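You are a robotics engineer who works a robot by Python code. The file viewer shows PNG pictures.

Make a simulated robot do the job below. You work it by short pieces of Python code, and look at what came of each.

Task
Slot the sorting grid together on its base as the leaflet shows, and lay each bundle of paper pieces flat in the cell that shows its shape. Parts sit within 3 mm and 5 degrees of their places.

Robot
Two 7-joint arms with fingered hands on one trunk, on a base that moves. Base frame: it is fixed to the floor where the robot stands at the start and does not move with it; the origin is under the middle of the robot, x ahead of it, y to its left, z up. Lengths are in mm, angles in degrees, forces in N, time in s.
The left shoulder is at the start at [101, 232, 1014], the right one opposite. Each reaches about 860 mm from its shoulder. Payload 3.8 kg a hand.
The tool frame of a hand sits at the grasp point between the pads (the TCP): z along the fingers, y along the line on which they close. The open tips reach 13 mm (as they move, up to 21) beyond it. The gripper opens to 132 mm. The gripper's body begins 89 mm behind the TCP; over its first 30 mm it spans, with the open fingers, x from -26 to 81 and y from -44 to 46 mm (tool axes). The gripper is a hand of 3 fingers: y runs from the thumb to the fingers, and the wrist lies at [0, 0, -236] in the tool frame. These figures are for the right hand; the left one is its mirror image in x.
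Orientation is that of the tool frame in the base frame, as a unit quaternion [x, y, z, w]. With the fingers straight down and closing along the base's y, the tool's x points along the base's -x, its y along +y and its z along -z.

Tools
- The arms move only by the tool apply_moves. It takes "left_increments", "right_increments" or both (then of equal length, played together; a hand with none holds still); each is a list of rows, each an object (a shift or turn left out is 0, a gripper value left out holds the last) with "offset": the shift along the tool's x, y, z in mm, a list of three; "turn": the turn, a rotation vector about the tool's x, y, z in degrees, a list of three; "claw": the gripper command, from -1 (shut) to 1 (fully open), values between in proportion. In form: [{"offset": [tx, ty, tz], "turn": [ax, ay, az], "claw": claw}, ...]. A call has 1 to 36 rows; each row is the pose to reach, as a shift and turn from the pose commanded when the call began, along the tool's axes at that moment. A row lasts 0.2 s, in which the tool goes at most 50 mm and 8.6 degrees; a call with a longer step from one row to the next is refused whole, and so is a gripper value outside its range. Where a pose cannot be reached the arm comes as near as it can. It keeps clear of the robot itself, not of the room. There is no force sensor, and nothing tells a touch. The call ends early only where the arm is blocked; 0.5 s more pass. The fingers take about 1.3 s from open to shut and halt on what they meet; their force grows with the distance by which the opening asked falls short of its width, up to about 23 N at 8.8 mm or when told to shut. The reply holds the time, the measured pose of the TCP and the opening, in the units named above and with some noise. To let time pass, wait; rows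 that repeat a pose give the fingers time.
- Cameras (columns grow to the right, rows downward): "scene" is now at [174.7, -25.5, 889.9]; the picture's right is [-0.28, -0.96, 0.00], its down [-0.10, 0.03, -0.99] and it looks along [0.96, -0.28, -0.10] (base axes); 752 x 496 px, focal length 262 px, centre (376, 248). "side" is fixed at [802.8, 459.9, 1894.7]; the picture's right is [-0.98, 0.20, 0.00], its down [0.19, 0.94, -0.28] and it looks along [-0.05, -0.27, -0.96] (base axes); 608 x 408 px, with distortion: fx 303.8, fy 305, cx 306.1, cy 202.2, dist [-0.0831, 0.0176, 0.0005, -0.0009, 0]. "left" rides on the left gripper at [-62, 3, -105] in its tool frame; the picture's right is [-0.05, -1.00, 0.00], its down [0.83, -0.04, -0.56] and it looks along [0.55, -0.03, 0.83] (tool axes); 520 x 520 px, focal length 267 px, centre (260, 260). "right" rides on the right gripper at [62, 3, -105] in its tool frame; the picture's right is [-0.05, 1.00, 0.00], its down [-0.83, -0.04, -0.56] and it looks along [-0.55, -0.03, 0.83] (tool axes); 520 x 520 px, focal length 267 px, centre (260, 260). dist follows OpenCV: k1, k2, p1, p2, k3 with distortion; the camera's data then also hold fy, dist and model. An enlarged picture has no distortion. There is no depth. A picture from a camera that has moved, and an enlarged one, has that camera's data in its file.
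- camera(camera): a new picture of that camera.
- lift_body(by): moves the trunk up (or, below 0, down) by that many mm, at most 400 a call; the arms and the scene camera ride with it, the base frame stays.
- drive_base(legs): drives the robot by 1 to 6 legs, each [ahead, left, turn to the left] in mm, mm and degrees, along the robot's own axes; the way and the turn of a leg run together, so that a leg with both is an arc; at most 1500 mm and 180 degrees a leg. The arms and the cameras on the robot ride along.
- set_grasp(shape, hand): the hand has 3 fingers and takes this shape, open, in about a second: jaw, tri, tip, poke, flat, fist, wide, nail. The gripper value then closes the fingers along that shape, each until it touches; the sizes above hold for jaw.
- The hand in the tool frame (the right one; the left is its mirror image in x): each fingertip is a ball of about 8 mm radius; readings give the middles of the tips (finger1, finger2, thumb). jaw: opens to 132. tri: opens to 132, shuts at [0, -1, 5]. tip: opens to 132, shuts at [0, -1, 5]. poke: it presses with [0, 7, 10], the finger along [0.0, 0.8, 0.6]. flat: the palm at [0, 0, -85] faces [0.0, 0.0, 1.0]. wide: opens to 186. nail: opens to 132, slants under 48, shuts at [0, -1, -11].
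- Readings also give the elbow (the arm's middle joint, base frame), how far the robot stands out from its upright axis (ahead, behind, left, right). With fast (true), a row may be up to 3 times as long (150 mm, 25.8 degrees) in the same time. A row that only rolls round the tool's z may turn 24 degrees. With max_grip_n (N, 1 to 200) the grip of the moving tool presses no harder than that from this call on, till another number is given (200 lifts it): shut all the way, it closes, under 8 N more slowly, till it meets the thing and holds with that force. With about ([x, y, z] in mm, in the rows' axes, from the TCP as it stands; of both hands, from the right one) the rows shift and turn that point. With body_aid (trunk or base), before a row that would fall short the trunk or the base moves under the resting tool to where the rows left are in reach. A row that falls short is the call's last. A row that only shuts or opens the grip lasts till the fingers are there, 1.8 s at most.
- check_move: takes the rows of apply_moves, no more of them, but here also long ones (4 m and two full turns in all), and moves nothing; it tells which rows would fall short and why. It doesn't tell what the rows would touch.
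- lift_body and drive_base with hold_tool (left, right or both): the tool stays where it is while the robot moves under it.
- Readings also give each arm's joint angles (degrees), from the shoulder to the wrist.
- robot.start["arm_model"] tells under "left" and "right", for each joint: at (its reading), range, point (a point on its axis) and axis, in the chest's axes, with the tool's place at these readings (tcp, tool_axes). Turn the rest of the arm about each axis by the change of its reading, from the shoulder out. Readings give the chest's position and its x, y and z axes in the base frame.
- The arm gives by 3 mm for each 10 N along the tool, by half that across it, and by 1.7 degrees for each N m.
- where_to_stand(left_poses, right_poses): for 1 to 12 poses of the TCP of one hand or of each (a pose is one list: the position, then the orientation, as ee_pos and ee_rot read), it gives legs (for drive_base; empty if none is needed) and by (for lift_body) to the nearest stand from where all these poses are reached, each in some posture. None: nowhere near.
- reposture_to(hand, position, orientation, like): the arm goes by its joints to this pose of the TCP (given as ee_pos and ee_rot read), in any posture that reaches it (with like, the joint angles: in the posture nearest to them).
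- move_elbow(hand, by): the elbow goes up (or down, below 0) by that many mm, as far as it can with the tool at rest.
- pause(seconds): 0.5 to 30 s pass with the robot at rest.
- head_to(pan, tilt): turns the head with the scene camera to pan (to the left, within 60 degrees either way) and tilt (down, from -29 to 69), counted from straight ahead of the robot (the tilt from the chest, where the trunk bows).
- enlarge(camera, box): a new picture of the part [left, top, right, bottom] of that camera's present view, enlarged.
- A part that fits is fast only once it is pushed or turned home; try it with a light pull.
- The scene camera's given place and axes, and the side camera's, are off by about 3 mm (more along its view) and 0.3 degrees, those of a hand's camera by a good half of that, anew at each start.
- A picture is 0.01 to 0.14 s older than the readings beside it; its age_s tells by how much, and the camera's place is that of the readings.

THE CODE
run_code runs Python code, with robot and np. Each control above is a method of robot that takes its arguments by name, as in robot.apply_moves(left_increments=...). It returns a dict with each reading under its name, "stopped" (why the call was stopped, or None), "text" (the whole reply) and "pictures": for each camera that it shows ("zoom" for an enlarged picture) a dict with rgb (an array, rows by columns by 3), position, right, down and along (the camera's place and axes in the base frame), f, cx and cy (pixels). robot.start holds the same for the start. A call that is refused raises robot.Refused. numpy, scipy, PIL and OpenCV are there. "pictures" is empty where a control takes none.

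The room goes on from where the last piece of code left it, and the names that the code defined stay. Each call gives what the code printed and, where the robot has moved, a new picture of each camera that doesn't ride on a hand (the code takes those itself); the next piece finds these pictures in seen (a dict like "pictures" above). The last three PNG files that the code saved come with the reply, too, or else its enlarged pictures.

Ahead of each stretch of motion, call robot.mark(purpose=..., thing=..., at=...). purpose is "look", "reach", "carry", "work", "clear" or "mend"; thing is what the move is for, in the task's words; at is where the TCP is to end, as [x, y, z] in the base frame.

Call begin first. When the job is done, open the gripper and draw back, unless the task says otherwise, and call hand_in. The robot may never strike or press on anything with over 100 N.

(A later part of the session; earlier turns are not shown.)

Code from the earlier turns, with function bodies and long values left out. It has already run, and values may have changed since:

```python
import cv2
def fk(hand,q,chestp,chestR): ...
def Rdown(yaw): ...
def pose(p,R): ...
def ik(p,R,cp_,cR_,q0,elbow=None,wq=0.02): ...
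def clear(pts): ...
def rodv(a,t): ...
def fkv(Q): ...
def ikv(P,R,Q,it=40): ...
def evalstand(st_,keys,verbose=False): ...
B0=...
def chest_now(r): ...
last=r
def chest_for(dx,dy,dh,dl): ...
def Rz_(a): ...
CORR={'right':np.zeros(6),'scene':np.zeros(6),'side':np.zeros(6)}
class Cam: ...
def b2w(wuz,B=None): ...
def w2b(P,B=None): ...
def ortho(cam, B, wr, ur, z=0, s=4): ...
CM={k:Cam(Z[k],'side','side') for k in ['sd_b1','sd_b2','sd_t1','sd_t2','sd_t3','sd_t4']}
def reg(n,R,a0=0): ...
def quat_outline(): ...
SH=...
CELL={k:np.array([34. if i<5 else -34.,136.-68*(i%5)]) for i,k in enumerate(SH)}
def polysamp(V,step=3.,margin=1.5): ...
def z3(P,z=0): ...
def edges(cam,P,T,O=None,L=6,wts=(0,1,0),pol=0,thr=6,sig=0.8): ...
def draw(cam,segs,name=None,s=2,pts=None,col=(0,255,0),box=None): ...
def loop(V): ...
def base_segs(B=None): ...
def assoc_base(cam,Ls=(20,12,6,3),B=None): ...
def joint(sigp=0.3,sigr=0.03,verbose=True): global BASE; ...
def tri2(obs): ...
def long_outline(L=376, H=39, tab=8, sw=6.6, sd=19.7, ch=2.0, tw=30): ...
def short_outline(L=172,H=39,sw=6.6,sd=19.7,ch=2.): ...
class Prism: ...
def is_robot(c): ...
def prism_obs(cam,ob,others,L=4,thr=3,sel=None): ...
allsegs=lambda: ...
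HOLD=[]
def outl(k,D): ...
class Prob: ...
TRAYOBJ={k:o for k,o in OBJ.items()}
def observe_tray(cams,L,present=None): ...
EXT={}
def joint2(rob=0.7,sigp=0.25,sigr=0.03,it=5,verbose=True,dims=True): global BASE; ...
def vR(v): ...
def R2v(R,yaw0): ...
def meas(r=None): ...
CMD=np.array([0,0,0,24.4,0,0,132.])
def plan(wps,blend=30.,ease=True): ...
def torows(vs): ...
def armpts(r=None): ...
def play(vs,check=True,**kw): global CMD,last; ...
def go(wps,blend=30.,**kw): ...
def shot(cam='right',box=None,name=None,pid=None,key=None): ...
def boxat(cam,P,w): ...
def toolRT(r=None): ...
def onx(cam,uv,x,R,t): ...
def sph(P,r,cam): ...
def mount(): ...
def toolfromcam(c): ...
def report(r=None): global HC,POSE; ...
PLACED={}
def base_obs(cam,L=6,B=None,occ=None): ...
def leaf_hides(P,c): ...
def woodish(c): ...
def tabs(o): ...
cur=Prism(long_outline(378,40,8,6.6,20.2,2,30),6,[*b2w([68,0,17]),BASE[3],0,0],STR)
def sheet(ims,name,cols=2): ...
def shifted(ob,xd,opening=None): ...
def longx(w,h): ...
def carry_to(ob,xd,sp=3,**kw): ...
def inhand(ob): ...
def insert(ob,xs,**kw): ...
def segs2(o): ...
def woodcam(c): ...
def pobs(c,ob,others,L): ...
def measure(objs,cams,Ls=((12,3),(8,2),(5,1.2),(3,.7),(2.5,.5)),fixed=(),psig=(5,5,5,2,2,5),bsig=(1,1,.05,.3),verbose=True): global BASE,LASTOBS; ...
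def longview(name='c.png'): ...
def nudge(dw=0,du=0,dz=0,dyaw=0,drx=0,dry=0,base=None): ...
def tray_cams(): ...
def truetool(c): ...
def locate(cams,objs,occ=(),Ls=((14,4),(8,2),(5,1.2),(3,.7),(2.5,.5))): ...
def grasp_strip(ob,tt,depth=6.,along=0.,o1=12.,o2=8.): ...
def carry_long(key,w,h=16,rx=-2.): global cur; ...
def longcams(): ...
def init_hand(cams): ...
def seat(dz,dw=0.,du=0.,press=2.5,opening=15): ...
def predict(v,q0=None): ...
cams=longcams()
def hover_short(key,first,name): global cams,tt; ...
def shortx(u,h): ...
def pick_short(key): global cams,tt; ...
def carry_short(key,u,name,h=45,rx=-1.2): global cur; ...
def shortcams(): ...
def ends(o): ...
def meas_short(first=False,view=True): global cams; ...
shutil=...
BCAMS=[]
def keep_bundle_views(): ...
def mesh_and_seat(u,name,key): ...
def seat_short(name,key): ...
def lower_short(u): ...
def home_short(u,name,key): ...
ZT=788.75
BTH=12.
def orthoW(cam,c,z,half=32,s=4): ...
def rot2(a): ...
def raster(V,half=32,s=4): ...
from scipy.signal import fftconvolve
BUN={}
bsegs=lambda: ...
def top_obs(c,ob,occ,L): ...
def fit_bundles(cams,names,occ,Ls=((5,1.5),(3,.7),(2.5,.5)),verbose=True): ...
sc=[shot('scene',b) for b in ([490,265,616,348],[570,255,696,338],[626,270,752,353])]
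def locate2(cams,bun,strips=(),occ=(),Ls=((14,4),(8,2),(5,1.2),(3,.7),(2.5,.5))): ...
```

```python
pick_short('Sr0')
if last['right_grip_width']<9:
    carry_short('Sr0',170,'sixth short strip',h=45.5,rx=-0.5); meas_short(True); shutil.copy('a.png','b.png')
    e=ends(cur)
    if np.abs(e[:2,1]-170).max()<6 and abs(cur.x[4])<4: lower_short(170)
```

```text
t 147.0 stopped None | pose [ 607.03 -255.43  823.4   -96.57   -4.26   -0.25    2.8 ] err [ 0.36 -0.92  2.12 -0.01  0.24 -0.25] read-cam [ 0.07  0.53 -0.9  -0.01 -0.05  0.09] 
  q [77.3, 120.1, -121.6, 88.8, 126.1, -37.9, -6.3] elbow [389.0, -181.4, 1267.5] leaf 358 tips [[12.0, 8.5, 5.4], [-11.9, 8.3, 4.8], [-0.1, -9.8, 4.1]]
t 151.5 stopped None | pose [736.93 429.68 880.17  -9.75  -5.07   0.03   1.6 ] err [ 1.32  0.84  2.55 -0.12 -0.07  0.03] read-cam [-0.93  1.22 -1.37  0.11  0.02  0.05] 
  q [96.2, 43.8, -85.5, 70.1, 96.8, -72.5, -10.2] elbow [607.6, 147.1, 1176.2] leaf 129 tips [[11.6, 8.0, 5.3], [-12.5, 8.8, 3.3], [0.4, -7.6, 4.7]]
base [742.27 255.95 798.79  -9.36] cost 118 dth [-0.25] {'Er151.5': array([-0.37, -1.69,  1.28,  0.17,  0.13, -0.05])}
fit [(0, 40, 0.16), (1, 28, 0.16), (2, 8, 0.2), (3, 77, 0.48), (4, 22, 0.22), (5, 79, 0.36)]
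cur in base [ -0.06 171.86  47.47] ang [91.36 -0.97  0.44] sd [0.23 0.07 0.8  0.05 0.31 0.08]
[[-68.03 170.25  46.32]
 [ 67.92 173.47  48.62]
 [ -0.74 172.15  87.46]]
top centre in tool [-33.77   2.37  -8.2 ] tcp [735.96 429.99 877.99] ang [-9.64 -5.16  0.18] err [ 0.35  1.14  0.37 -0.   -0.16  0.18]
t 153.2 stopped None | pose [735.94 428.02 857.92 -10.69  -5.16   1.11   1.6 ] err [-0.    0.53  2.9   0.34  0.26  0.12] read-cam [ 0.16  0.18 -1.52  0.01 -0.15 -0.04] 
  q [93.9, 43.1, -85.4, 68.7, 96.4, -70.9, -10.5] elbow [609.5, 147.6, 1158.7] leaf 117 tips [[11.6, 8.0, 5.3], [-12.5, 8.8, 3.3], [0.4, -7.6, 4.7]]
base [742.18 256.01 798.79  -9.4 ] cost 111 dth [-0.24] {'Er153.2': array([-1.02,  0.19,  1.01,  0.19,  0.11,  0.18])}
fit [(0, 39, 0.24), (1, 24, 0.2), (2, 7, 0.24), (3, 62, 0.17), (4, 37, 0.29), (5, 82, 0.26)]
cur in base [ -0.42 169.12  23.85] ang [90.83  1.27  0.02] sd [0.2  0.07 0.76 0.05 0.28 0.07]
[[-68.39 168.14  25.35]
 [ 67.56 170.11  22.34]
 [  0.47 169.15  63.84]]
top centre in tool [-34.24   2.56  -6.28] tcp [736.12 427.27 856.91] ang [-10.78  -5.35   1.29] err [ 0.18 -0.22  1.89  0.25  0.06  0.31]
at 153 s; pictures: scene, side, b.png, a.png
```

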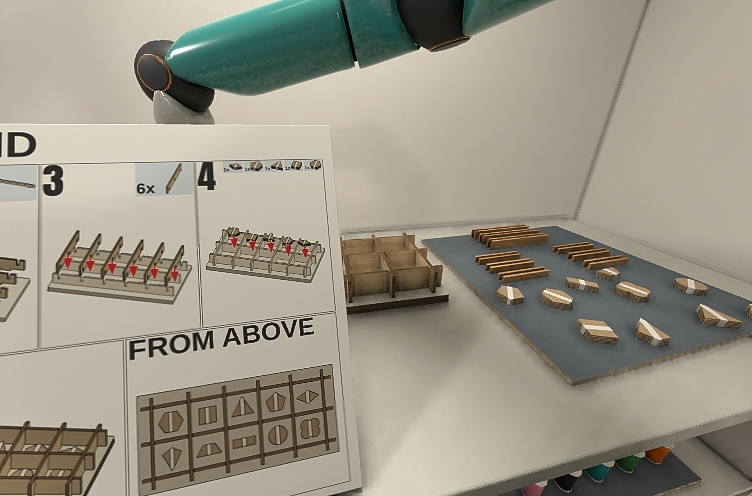

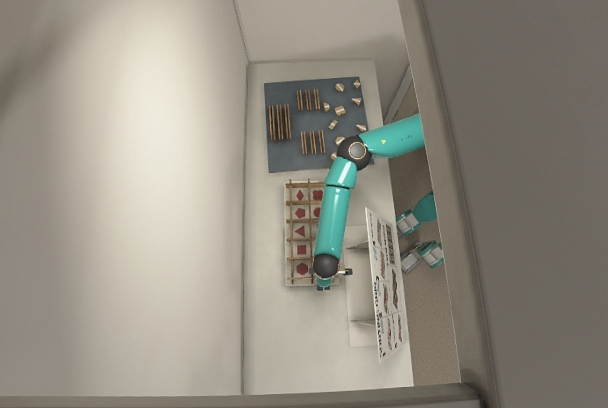

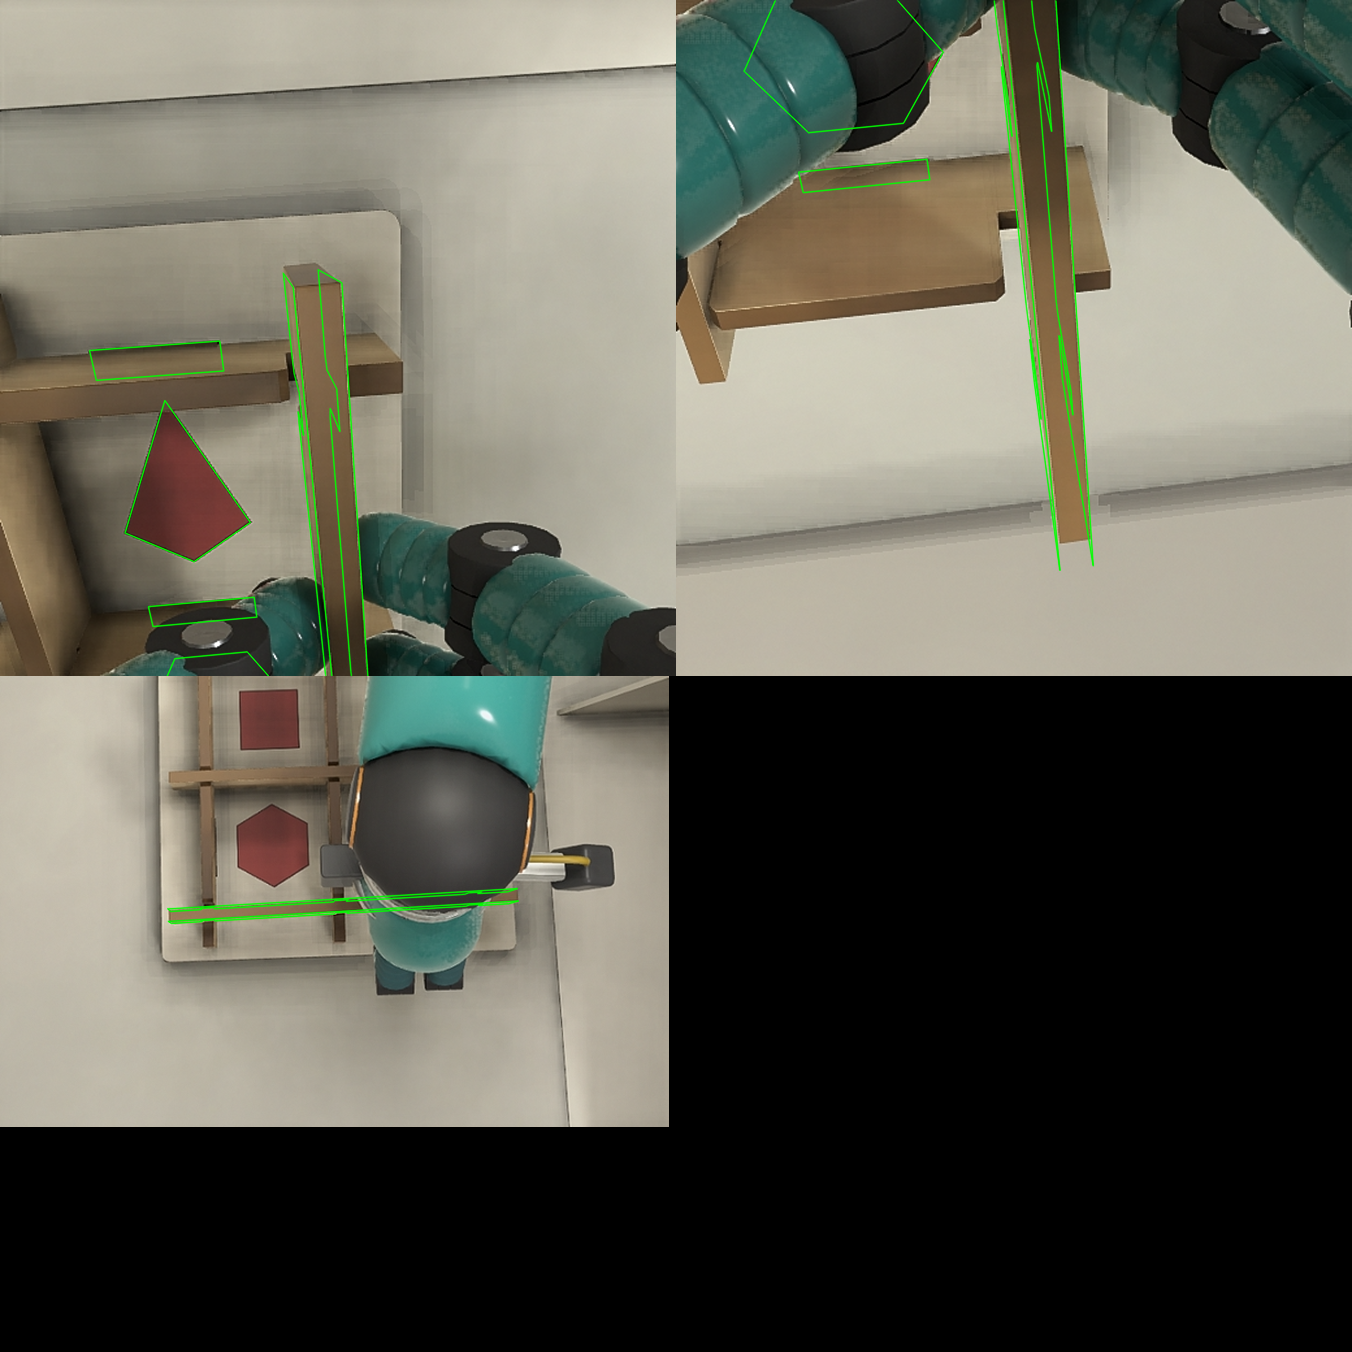

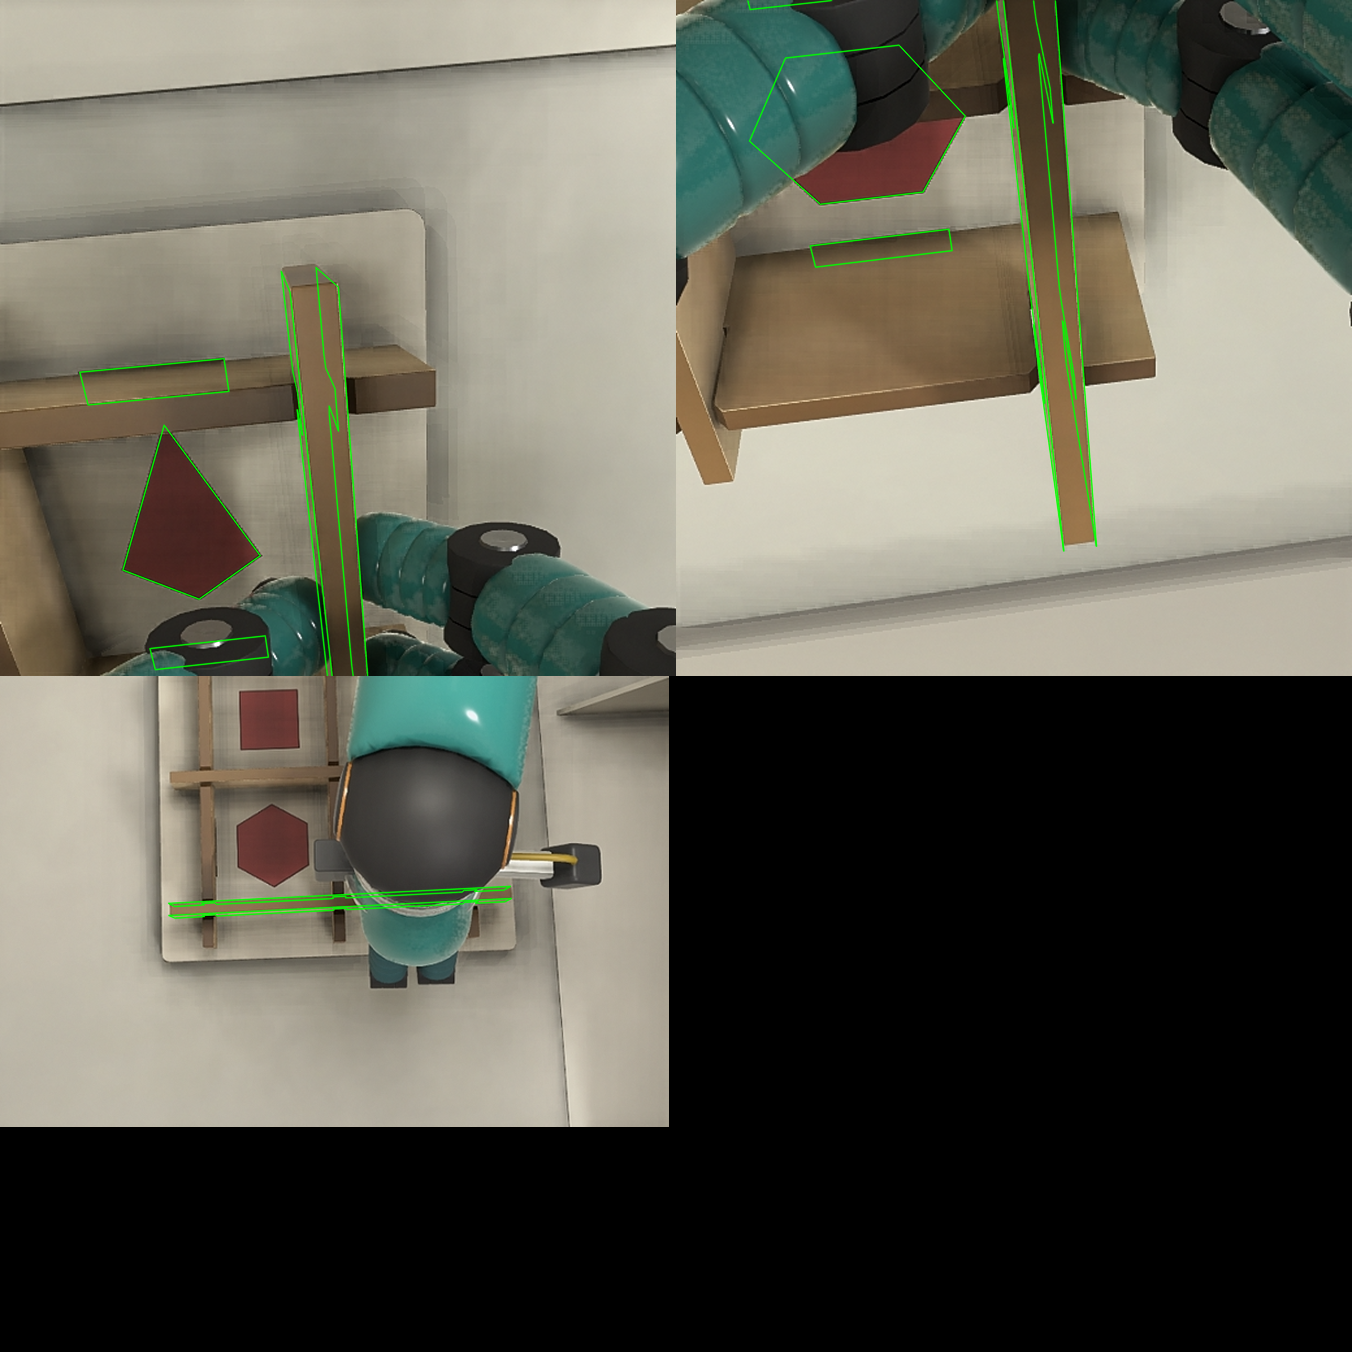

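```python
cur.x[4]+=0.25
robot.mark(purpose='work',thing='sixth short strip into its slots',at=[736,428,832])
insert(cur,[shortx(169.8,h) for h in (23.5,22.5,20.5,18.5,16.5,14.5)]); meas_short()
```

```text
t 154.8 stopped None | pose [735.92 428.47 847.98 -11.55  -5.39  -0.5    1.5 ] err [ 0.22 -0.23  3.22  0.24  0.11  0.03] read-cam [-0.82 -0.07 -0.88 -0.17 -0.07  0.03] 
  q [93.3, 42.9, -86.2, 70.0, 94.1, -69.2, -7.6] elbow [602.9, 147.4, 1156.2] leaf 110 tips [[11.6, 8.0, 5.3], [-12.5, 8.8, 3.3], [0.4, -7.6, 4.7]]
base [742.35 255.9  798.8   -9.29] cost 118 dth [-0.08] {'Er154.8': array([-0.49, -0.39,  0.55,  0.2 ,  0.15,  0.11])}
fit [(0, 40, 0.31), (1, 28, 0.22), (2, 6, 0.46), (3, 59, 0.37), (4, 30, 0.28), (5, 81, 0.32)]
cur in base [  2.55 170.01  12.81] ang [89.76 -4.39 -0.11] sd [0.12 0.07 0.75 0.05 0.13 0.08]
[[-65.25 170.3    7.6 ]
 [ 70.35 169.73  18.01]
 [ -0.51 169.95  52.69]]
top centre in tool [-34.05   2.48  -3.99] tcp [735.52 428.49 847.09] ang [-11.55  -5.59  -0.31] err [-0.17 -0.21  2.33  0.24 -0.09  0.23]
at 155 s; pictures: scene, side, a.png
```

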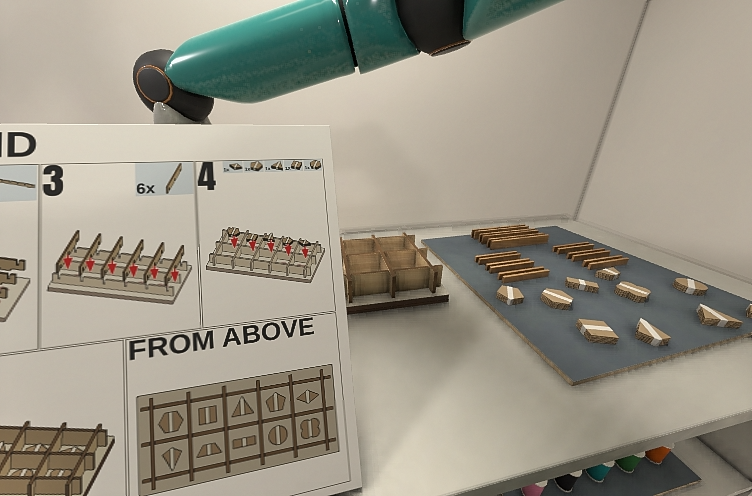

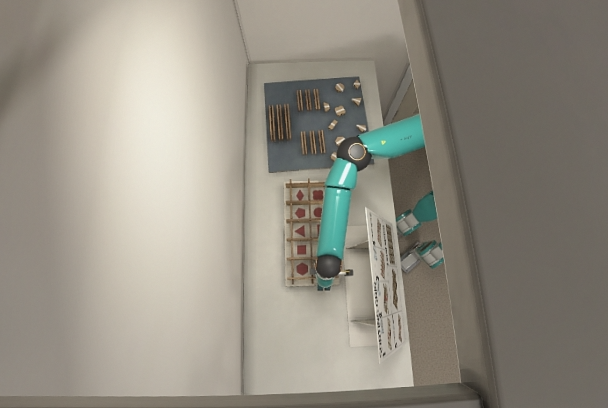

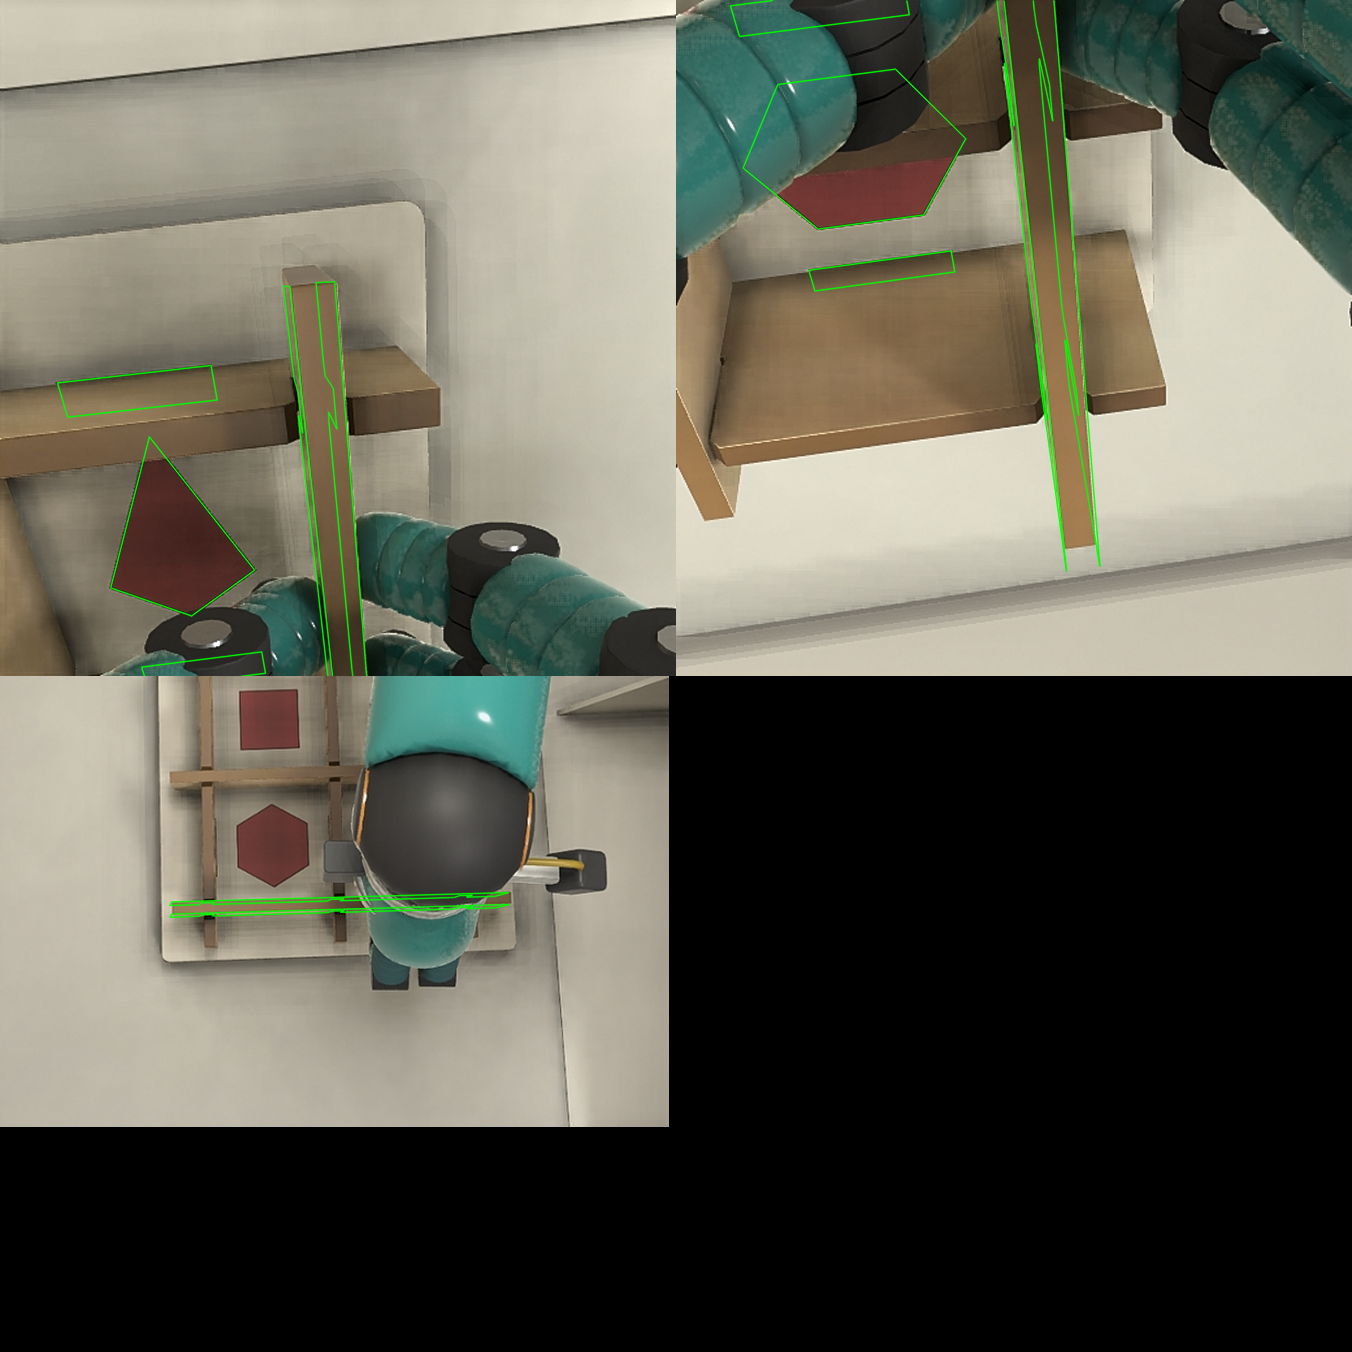

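```python
cur.x=shortx(170,15.1); cur.x[4]=-0.3; cur.x[3]-=0.1
insert(cur,[shortx(169.9,h) for h in (12,8,4,1,-1.5,-2,-2)])
print('z err',meas()[2]-CMD[2])
if meas()[2]-CMD[2]<8:
    v=nudge(0,0,1.5); f=v.copy(); f[6]=15; play([v,f]); cur.x=shortx(170,0)
    cams=shortcams(); measure({'cur':cur},cams,fixed=list(PLACED.values()),psig=(1,1,1,1,.5,1),Ls=((6,1.5),(3,.7),(2.5,.5))); print(ends(cur)); PLACED['S170']=cur
    sheet([draw(cams[i],segs2(cur),s=1.3) for i in (0,3)],'a.png')
```

```text
t 156.3 stopped None | pose [737.6  428.87 833.54 -11.78  -5.54  -0.53   1.5 ] err [ 1.78  0.35  5.69 -0.07 -0.05 -0.3 ] read-cam [-1.5  -0.57 -1.84  0.06 -0.04  0.07] 
  q [91.9, 41.9, -86.2, 68.8, 93.3, -68.1, -8.1] elbow [601.5, 146.6, 1151.1] leaf 101 tips [[11.6, 8.0, 5.3], [-12.5, 8.8, 3.3], [0.4, -7.6, 4.7]]
z err 3.856971151593143
t 157.7 stopped None | pose [735.58 428.22 831.96 -11.67  -5.49  -0.47  15.3 ] err [-0.24 -0.29  2.62  0.04 -0.   -0.23] read-cam [-0.08  1.28 -1.46 -0.05  0.03 -0.01] 
  q [91.9, 42.1, -86.3, 69.1, 93.2, -68.1, -7.9] elbow [605.7, 146.2, 1144.4] leaf 101 tips [[12.2, 14.5, 4.7], [-12.1, 15.9, 5.5], [-0.5, -16.8, 4.0]]
base [742.24 255.96 798.8   -9.36] cost 103 dth [-0.14] {'Er157.7': array([-0.48,  0.18,  0.28,  0.1 ,  0.05,  0.03])}
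fit [(0, 41, 0.4), (1, 24, 0.55), (2, 12, 0.49), (3, 55, 0.44), (4, 26, 0.44), (5, 74, 0.2)]
cur in base [  0.79 169.61   0.44] ang [90.01  0.   -0.  ] sd [0.18 0.07 0.61 0.05 0.25 0.09]
[[-67.21 169.59   0.44]
 [ 68.79 169.63   0.44]
 [  0.79 169.61  40.44]]
at 158 s; pictures: scene, side, a.png
```

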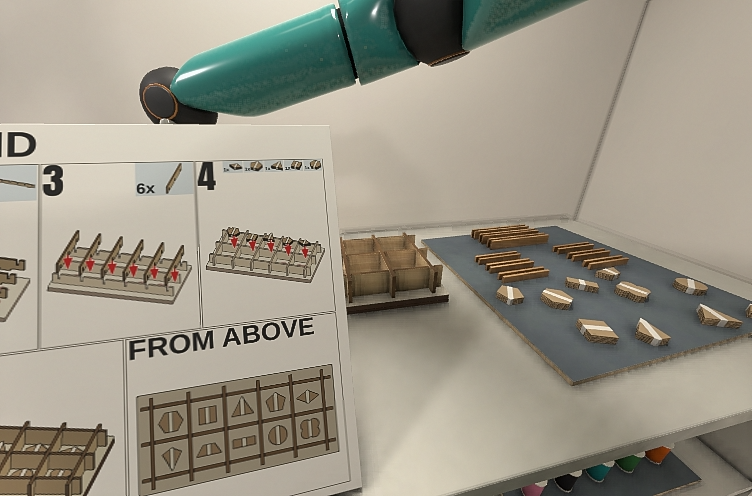

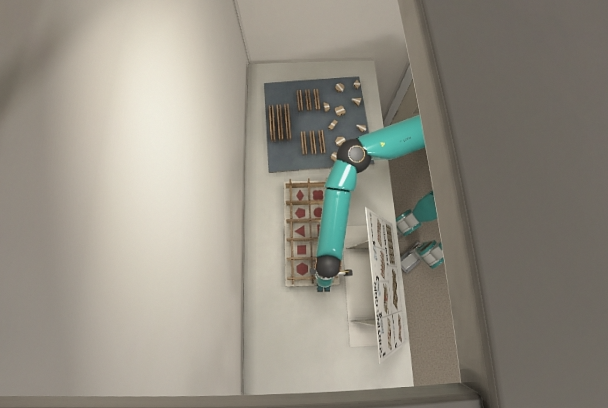

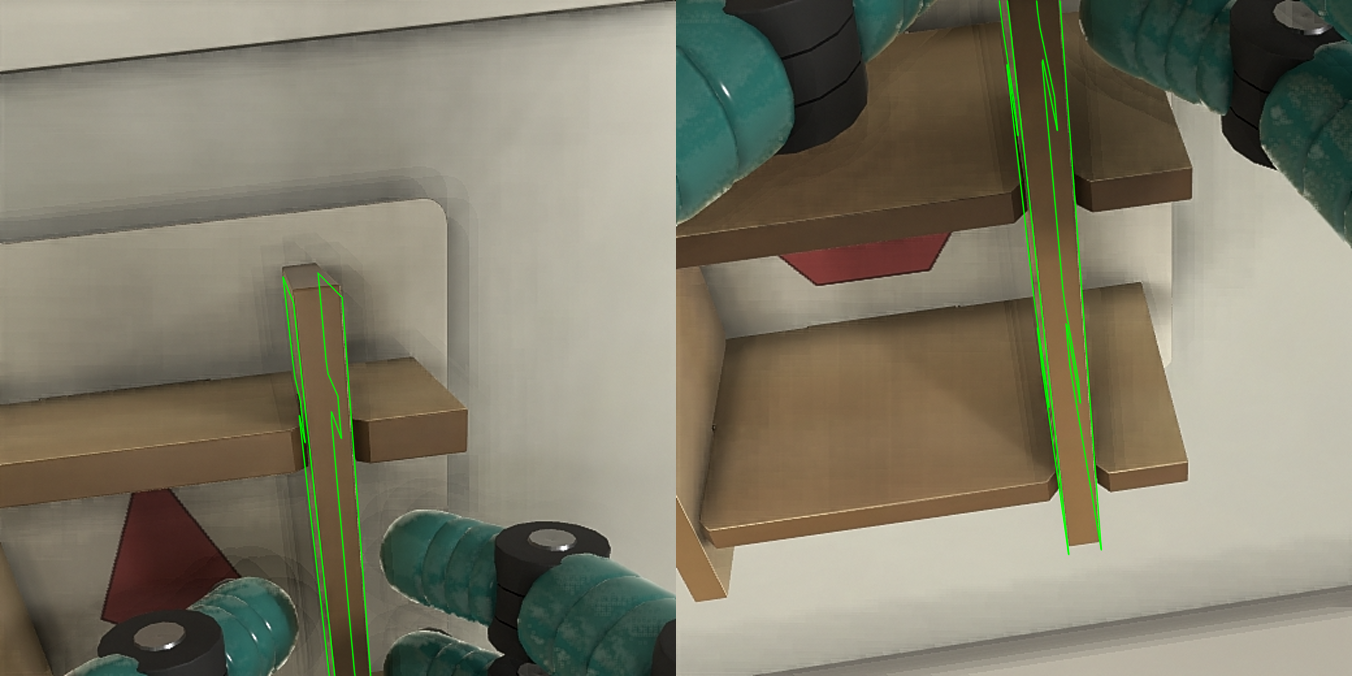

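```python
from scipy.optimize import fsolve
def finger_chain(y):
    B=np.array([30,-92.]); l=(52,34.7,21.7)
    def f(q):
        a=np.cumsum([q[0],-q[1],-0.8*q[1]]); p=B+np.cumsum(np.column_stack([np.sin(a),np.cos(a)])*np.array(l)[:,None],0); return p
    q=fsolve(lambda q:f(q)[2]-[y,5],[0.3,0.6]); return f(q)   # M, D, T
def thumb_chain(y):
    t=(y-16)/59.5; a3=np.radians(28-39*t**1.3 if t>0 else 28); a2=np.radians(36.6-57.6*t**1.6 if t>0 else 36.6)
    T=np.array([-y,4.]); D=T+21*np.array([-np.sin(a3),-np.cos(a3)]); M=D+34*np.array([-np.sin(a2),-np.cos(a2)]); return np.array([M,D,T])
for y in (15,20,27,74): print(y,finger_chain(y).round(1).tolist(),thumb_chain(y+1).round(1).tolist())
def spheres(yf,yt,xs):
    S=[]
    for ch,xx,rr in [(finger_chain(yf),x_,(9,8)) for x_ in xs]+[(thumb_chain(yt),0,(10,9))]:
        for i in (0,1):
            for t in np.linspace(0,1,9): p=ch[i]*(1-t)+ch[i+1]*t; S.append([xx,p[0],p[1],rr[i]])
        for sx in (-3,3): S.append([xx+sx,ch[1][0],ch[1][1],8.5])
    return np.array(S)
def lowest(S,ang,off=(0,0),clr=0.5):
    """TCP height over the floor; ang: direction of tool +y in the cell; cell centre at 0"""
    ey=np.array([np.cos(np.radians(ang)),np.sin(np.radians(ang))]); ex=np.array([-ey[1],ey[0]])
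    p=S[:,:1]*ex+S[:,1:2]*ey+off; dw=np.maximum(np.abs((p%68)-34)-3,0).min(1); r=S[:,3]+clr
    need=np.where(dw<r,40+np.sqrt(np.maximum(r*r-dw*dw,0)),r)+S[:,2]
    return need.max()
def sdist(V,p):
    a=V;b=np.roll(V,-1,0); t=np.clip(np.sum((p-a)*(b-a),1)/np.sum((b-a)**2,1),0,1); q=a+(b-a)*t[:,None]; d=np.linalg.norm(p-q,axis=1); i=d.argmin(); return d[i],q[i],(t[i]<=0 or t[i]>=1)
def touch(V,ang,x,r,sgn):
    ey=np.array([np.cos(np.radians(ang)),np.sin(np.radians(ang))]); ex=np.array([-ey[1],ey[0]])
    y=45.
    for _ in range(60):
        d,q,vx=sdist(V,ex*x+ey*y*sgn)
        if d-r<0.02: break
        y-=d-r
        if y<-10: return None
    p=ex*x+ey*y*sgn; n=(p-q)/np.linalg.norm(p-q); return y,q,n,vx
for k,V in SH.items():
    out=[]
    for ang in range(0,180,5):
      for xo in (-6,-3,0,3,6):
        a=touch(V,ang,xo,8,1); b=touch(V,ang,xo,9,-1); L=(a[1]-b[1]); L/=np.linalg.norm(L)
        fa=np.degrees(np.arccos(np.clip(a[2]@L,-1,1))); fb=np.degrees(np.arccos(np.clip(-b[2]@L,-1,1)))
        if max(fa,fb)>22: continue
        h=(a[0]+b[0]-1)/2; ey=np.array([np.cos(np.radians(ang)),np.sin(np.radians(ang))]); ex=np.array([-ey[1],ey[0]])
        for fl in (0,1):
            z=lowest(spheres(h+2,h+3,[0]),ang+180*fl,ex*xo+ey*((a[0]-8)-(b[0]-9))/2)
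            out.append((round(z-13.5,1),ang+180*fl,xo,round(2*h-16,1),round(max(fa,fb)),int(a[3])+int(b[3])))
    out.sort(); jw=[]
    for ang in range(0,360,15):
        a=touch(V,ang,12,8,1); c=touch(V,ang,-12,8,1); b=touch(V,ang,0,9,-1)
        if a is None or c is None or abs(a[0]-c[0])>1.0: continue
        h=(a[0]+b[0]-1)/2; ey=np.array([np.cos(np.radians(ang)),np.sin(np.radians(ang))])
        jw.append((round(lowest(spheres(h+2,h+3,[12,-12]),ang,ey*(a[0]-h))-13.5,1),ang,round(2*h-16,1)))
    jw.sort(); print(k,'\n  tip',[tuple(float(v) for v in o) for o in out[:3]],'no-vertex',[tuple(float(v) for v in o) for o in out if o[5]==0][:2],'\n  jaw',[tuple(float(v) for v in o) for o in jw[:4]])
```

```text
15 [[43.5, -41.8], [31.3, -9.3], [15.0, 5.0]] [[-46.1, -41.8], [-25.9, -14.5], [-16.0, 4.0]]
20 [[46.6, -42.7], [35.9, -9.7], [20.0, 5.0]] [[-50.1, -42.5], [-30.4, -14.8], [-21.0, 4.0]]
27 [[50.6, -44.2], [42.1, -10.6], [27.0, 5.0]] [[-54.3, -44.1], [-36.3, -15.3], [-28.0, 4.0]]
74 [[59.5, -49.2], [71.2, -16.5], [74.0, 5.0]] [[-59.4, -48.5], [-71.1, -16.6], [-75.0, 4.0]]
hexagon 
  tip [(33.4, 45.0, 0.0, 40.1, 21.0, 0.0), (33.4, 135.0, 0.0, 40.1, 21.0, 0.0), (33.4, 225.0, 0.0, 40.1, 21.0, 0.0)] no-vertex [(33.4, 45.0, 0.0, 40.1, 21.0, 0.0), (33.4, 135.0, 0.0, 40.1, 21.0, 0.0)] 
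  jaw [(39.7, 30.0, 38.3), (39.7, 150.0, 38.3), (39.7, 210.0, 38.3), (39.7, 330.0, 38.3)]
square 
  tip [(36.7, 45.0, 0.0, 45.3, 0.0, 2.0), (36.7, 135.0, 0.0, 45.3, 0.0, 2.0), (36.7, 225.0, 0.0, 45.3, 0.0, 2.0)] no-vertex [(39.1, 0.0, -6.0, 32.0, 0.0, 0.0), (39.1, 0.0, -3.0, 32.0, 0.0, 0.0)] 
  jaw [(37.9, 45.0, 36.6), (37.9, 135.0, 36.6), (37.9, 225.0, 36.6), (37.9, 315.0, 36.6)]
triangle 
  tip [(38.3, 140.0, -6.0, 39.2, 21.0, 1.0), (38.3, 220.0, -6.0, 39.1, 20.0, 1.0), (38.9, 40.0, -6.0, 39.1, 20.0, 1.0)] no-vertex [] 
  jaw [(36.3, 0.0, 24.8), (37.8, 120.0, 24.8), (37.8, 240.0, 24.8), (40.0, 60.0, 37.5)]
pentagon 
  tip [(35.7, 140.0, 0.0, 37.9, 12.0, 1.0), (35.7, 220.0, 0.0, 37.9, 11.0, 1.0), (36.0, 50.0, 3.0, 38.7, 14.0, 1.0)] no-vertex [(36.3, 125.0, -3.0, 34.7, 20.0, 0.0), (36.4, 235.0, -3.0, 34.7, 19.0, 0.0)] 
  jaw [(38.8, 150.0, 31.1), (39.1, 75.0, 31.0), (39.1, 285.0, 31.5), (39.3, 210.0, 32.0)]
diamond 
  tip [(26.5, 220.0, -3.0, 24.8, 16.0, 0.0), (26.5, 320.0, 3.0, 24.8, 16.0, 0.0), (26.6, 40.0, 3.0, 24.8, 16.0, 0.0)] no-vertex [(26.5, 220.0, -3.0, 24.8, 16.0, 0.0), (26.5, 320.0, 3.0, 24.8, 16.0, 0.0)] 
  jaw [(37.9, 0.0, 22.3), (37.9, 180.0, 22.3), (40.0, 90.0, 35.3), (40.0, 270.0, 35.3)]
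kite 
  tip [(25.0, 135.0, 0.0, 28.8, 18.0, 0.0), (25.0, 225.0, 0.0, 28.8, 19.0, 0.0), (28.7, 50.0, -3.0, 27.2, 21.0, 0.0)] no-vertex [(25.0, 135.0, 0.0, 28.8, 18.0, 0.0), (25.0, 225.0, 0.0, 28.8, 19.0, 0.0)] 
  jaw [(39.3, 330.0, 30.3), (39.4, 30.0, 30.7), (39.8, 180.0, 29.2), (40.0, 0.0, 37.2)]
trapezoid 
  tip [(32.7, 10.0, -6.0, 20.6, 18.0, 0.0), (32.7, 10.0, -3.0, 20.6, 18.0, 0.0), (32.7, 10.0, 0.0, 20.6, 18.0, 0.0)] no-vertex [(32.7, 10.0, -6.0, 20.6, 18.0, 0.0), (32.7, 10.0, -3.0, 20.6, 18.0, 0.0)] 
  jaw [(32.8, 0.0, 20.0), (32.8, 180.0, 20.0)]
rect 
  tip [(31.0, 10.0, -6.0, 16.5, 20.0, 0.0), (31.0, 10.0, -3.0, 16.5, 20.0, 0.0), (31.0, 10.0, 0.0, 16.5, 20.0, 0.0)] no-vertex [(31.0, 10.0, -6.0, 16.5, 20.0, 0.0), (31.0, 10.0, -3.0, 16.5, 20.0, 0.0)] 
  jaw [(31.2, 0.0, 16.0), (31.2, 180.0, 16.0), (40.0, 90.0, 42.9), (40.0, 270.0, 42.9)]
circle 
  tip [(30.9, 45.0, 0.0, 37.9, 0.0, 0.0), (30.9, 135.0, 0.0, 37.9, 0.0, 0.0), (30.9, 225.0, 0.0, 37.9, 0.0, 0.0)] no-vertex [(30.9, 45.0, 0.0, 37.9, 0.0, 0.0), (30.9, 135.0, 0.0, 37.9, 0.0, 0.0)] 
  jaw [(39.0, 45.0, 35.1), (39.0, 135.0, 35.1), (39.0, 225.0, 35.1), (39.0, 315.0, 35.1)]
quatre 
  tip [(37.0, 45.0, 0.0, 46.0, 0.0, 2.0), (37.0, 135.0, 0.0, 46.0, 0.0, 2.0), (37.0, 225.0, 0.0, 46.0, 0.0, 2.0)] no-vertex [(38.5, 40.0, 0.0, 45.7, 4.0, 0.0), (38.5, 45.0, -3.0, 45.4, 8.0, 0.0)] 
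  jaw [(39.7, 45.0, 41.6), (39.7, 135.0, 41.6), (39.7, 225.0, 41.6), (39.7, 315.0, 41.6)]
at 158 s; pictures: none, as the robot has not moved
```

```python
c=BCAMS[-3]; c2=cams[0]
# rails of the short holders: measure from the last close view over the last short strip
cv_=[c for c in BCAMS[-3:]]
hc_=[c for c in BCAMS[-3:]][0]
GR={'diamond':(180,True),'pentagon':(0,False),'triangle':(0,False),'square':(0,False),'hexagon':(0,False),'quatre':(0,False),'circle':(-126,False),'rect':(180,True),'trapezoid':(180,False),'kite':(180,False)}
def wrap(a,c): return (a-c+180)%360-180+c
def grip_geo(k):
    ang=GR[k][0]; V=SH[k]; a=touch(V,ang,12,8,1); c=touch(V,ang,-12,8,1); b=touch(V,ang,0,9,-1)
    yf=(a[0]+c[0])/2; h=(yf+b[0]-1)/2
    return h,yf-h     # half distance (finger tip y), TCP offset from the bundle's centre along +y
def pick_pose(k,gap=5.,dz=0.):
    ob=BUN[k]; h,off=grip_geo(k); d=ob.x[3]+GR[k][0]; ey=np.array([np.cos(np.radians(d)),np.sin(np.radians(d))])
    return np.r_[ob.x[:2]+ey*off,ZT+13.9+dz,wrap(d-90,-60),0,0,2*(h+gap)-16]
def prism_dist(ob,P):
    R,t=ob.RT(); p=(P-t)@R; out=[]
    for q in p:
        d2=-cv2.pointPolygonTest(ob.V.astype(np.float32),(float(q[0]),float(q[1])),True); dz=abs(q[2])-ob.th/2
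        out.append(np.hypot(max(d2,0),max(dz,0))+min(max(d2,dz),0))
    return np.array(out)
def hand_spheres(v):
    y=v[6]/2+8; S=spheres(y,y+1,[12,-12]); return S[:,:3]@vR(v).T+v[:3],S[:,3]
for k in GR:
    v=pick_pose(k); P,r=hand_spheres(v); cl={j:(prism_dist(o,P)-r).min().round(1) for j,o in BUN.items()}; cl['rails']=min((prism_dist(o,P)-r).min().round(1) for o in HOLD)
    print(k,v,np.round(grip_geo(k),1),{j:float(d) for j,d in cl.items() if d<10})
c=shot('side',[290,85,391,153]); sc2=shot('scene',[545,235,671,318])
def boxsegs(o): return o.segs()
draw(c,sum([o.segs() for o in HOLD],[])+bsegs(),'a.png',s=2); draw(sc2,sum([o.segs() for o in HOLD],[])+bsegs(),'b.png',s=2);
```

```text
diamond [ 413.86 -331.04  802.65 -104.25    0.      0.     32.27] [19.1 -2.9] {'diamond': 4.3}
pentagon [585.72 -15.25 802.65  45.37   0.     0.    41.16] [23.6 -1.4] {'pentagon': 4.0, 'rails': 3.7}
triangle [ 436.38 -248.48  802.65 -124.26    0.      0.     34.75] [20.4 -0.1] {'triangle': 2.5}
square [478.83 -58.27 802.65 -30.37   0.     0.    42.  ] [24.  0.] {'kite': 8.1, 'square': 5.0}
hexagon [550.15 -76.85 802.65 -68.86   0.     0.    48.04] [27. -0.] {'hexagon': 5.0, 'pentagon': 8.7}
quatre [ 520.5  -215.11  802.65  -78.62    0.      0.     46.65] [26.3  0.8] {'trapezoid': 4.4, 'quatre': 4.5}
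circle [ 492.48 -328.37  802.65 -100.      0.      0.     45.11] [25.6 -1.4] {'circle': 4.6}
rect [ 564.06 -156.65  802.65 -138.55    0.      0.     26.  ] [16.  0.] {'rect': 5.0}
trapezoid [ 570.29 -244.19  802.65  -92.89    0.      0.     30.  ] [18.  0.] {'trapezoid': 5.0, 'quatre': 5.6, 'rails': -8.2}
kite [ 447.97 -117.55  802.65 -131.72    0.      0.     39.22] [22.6 -3.4] {'kite': 2.3}
at 158 s; pictures: a.png, b.png
```

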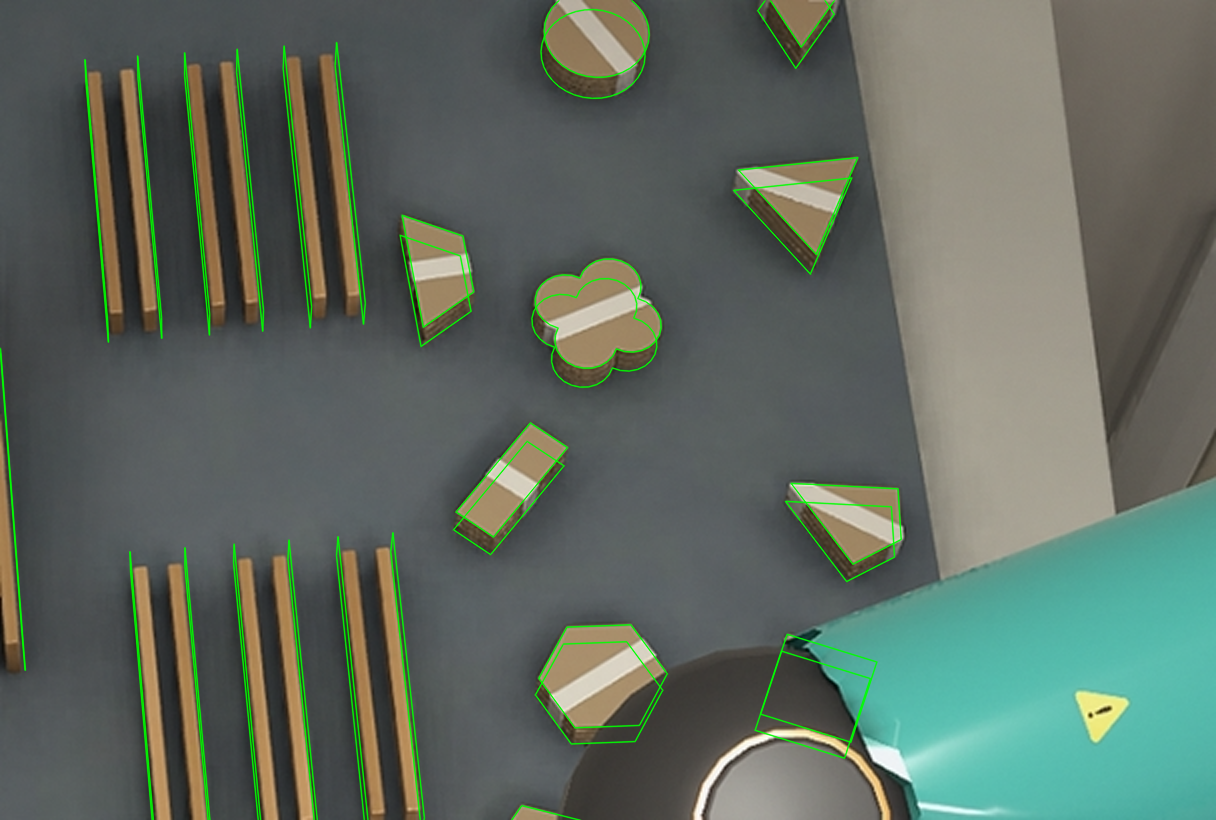

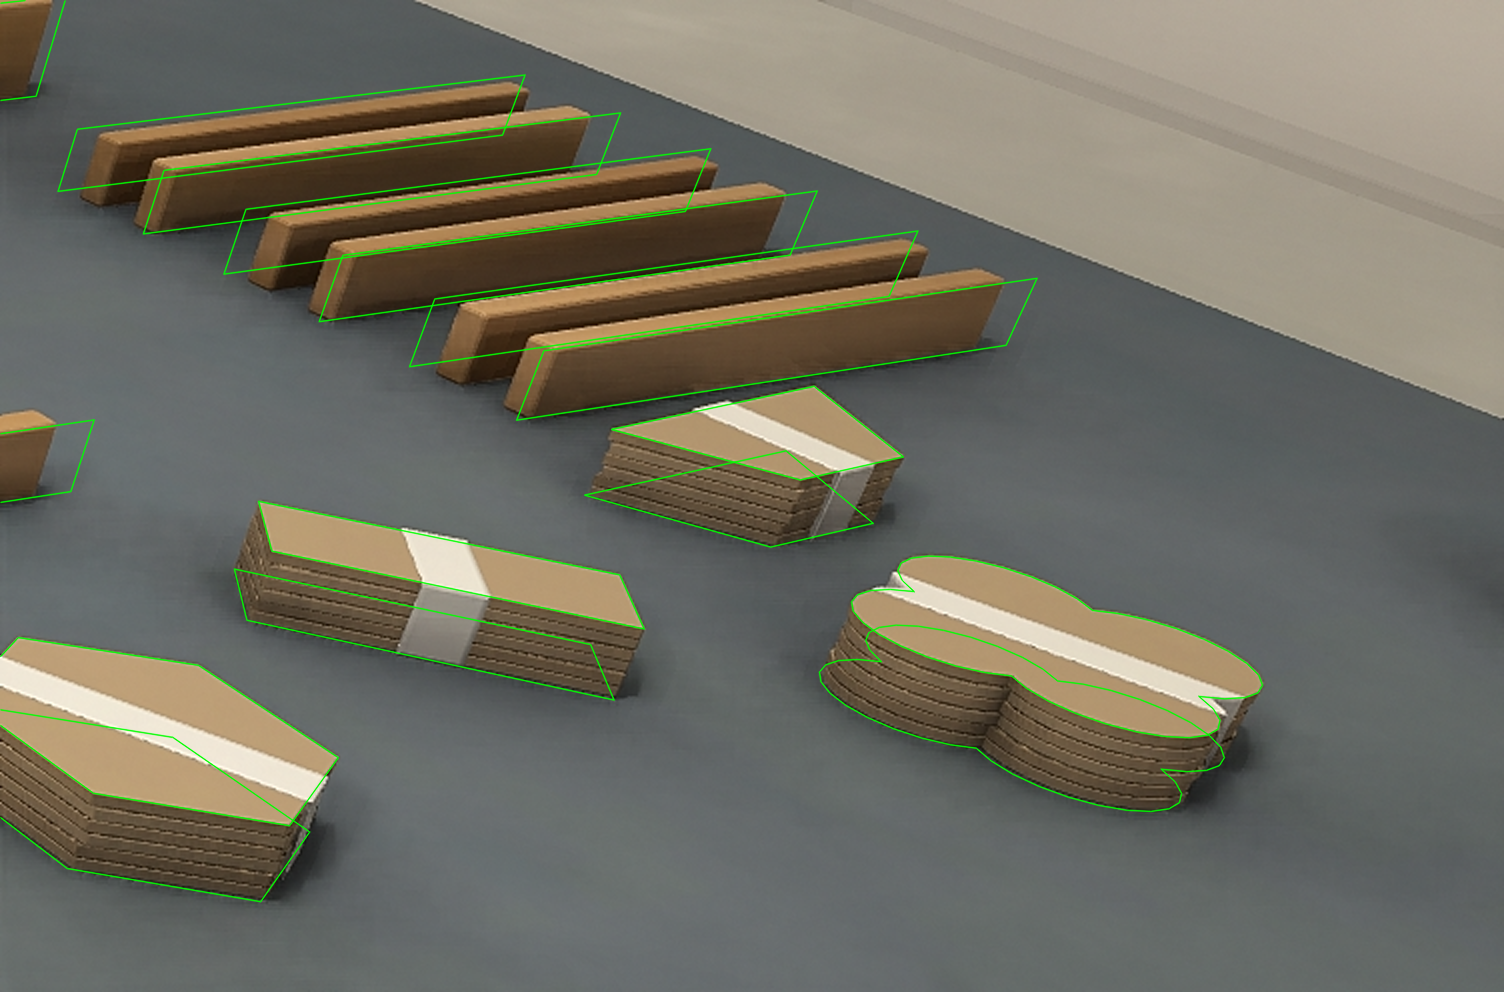

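```python
import inspect
for k in SH: print(k, np.round(SH[k],1).tolist() if len(SH[k])<9 else (len(SH[k]),np.abs(SH[k]).max(0)))
print(CELL)
print([m for m in dir(Prism) if not m.startswith('__')], [m for m in dir(Cam) if not m.startswith('__')])
import os; print(sorted(os.listdir('.'))[:200])
```

```text
hexagon [[19.1, 11.0], [0.0, 22.0], [-19.1, 11.0], [-19.1, -11.0], [-0.0, -22.0], [19.1, -11.0]]
square [[16.0, 16.0], [-16.0, 16.0], [-16.0, -16.0], [16.0, -16.0]]
triangle [[25.0, 0.0], [-12.5, 21.7], [-12.5, -21.7]]
pentagon [[21.0, 0.0], [6.5, 20.0], [-17.0, 12.3], [-17.0, -12.3], [6.5, -20.0]]
diamond [[14.0, 0.0], [0.0, 24.0], [-14.0, 0.0], [0.0, -24.0]]
kite [[18.0, 0.0], [8.0, 17.0], [-25.0, 0.0], [8.0, -17.0]]
trapezoid [[10.0, -11.5], [10.0, 11.5], [-10.0, 23.0], [-10.0, -23.0]]
rect [[8.0, -22.0], [8.0, 22.0], [-8.0, 22.0], [-8.0, -22.0]]
circle (36, array([19., 19.]))
quatre (48, array([19.49, 19.49]))
{'hexagon': array([ 34., 136.]), 'square': array([34., 68.]), 'triangle': array([34.,  0.]), 'pentagon': array([ 34., -68.]), 'diamond': array([  34., -136.]), 'kite': array([-34., 136.]), 'trapezoid': array([-34.,  68.]), 'rect': array([-34.,   0.]), 'circle': array([-34., -68.]), 'quatre': array([ -34., -136.])}
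['RT', 'hides', 'local', 'pts', 'segs', 'set'] ['depth', 'onz', 'pose', 'proj', 'rays', 'sample']
['.link', '.mark', '.new', '.shown', 'a.png', 'b.png', 'c.png', 'now.json', 'pics', 'printed.txt']
at 158 s; pictures: none, as the robot has not moved
```

```python
c=shot('scene',None,'a.png')
s=shot('side',None,'b.png')
print(c.proj(np.array([583,266,1046.])), c.proj(BUN['diamond'].x[:3]))
h=shot('right',None,'c.png')
print(sorted(os.listdir('pics'))[:5],len(os.listdir('pics')))
print(list(CM.keys()))
```

```text
[329.26 125.09] [760.95 312.54]
['000_left.json', '000_left.png', '000_right.json', '000_right.png', '000_scene.json'] 1212
['sd_b1', 'sd_b2', 'sd_t1', 'sd_t2', 'sd_t3', 'sd_t4', 'r0', 'r1', 'r2', 'r3', 'rB_base', 'rB_tray', 'rB_tray2', 's_base', 's_tray', 'sB_base', 'sB_t1', 'sB_t2', 'sB_t3', 'h1', 'sC1', 'h1a', 'h1b', 'h1c', 'h1f', 'sC2', 'sC3', 'sC4', 'sC_base', 'h2a', 'h2b', 'h2c', 'sD1']
at 158 s; pictures: a.png, b.png, c.png
```

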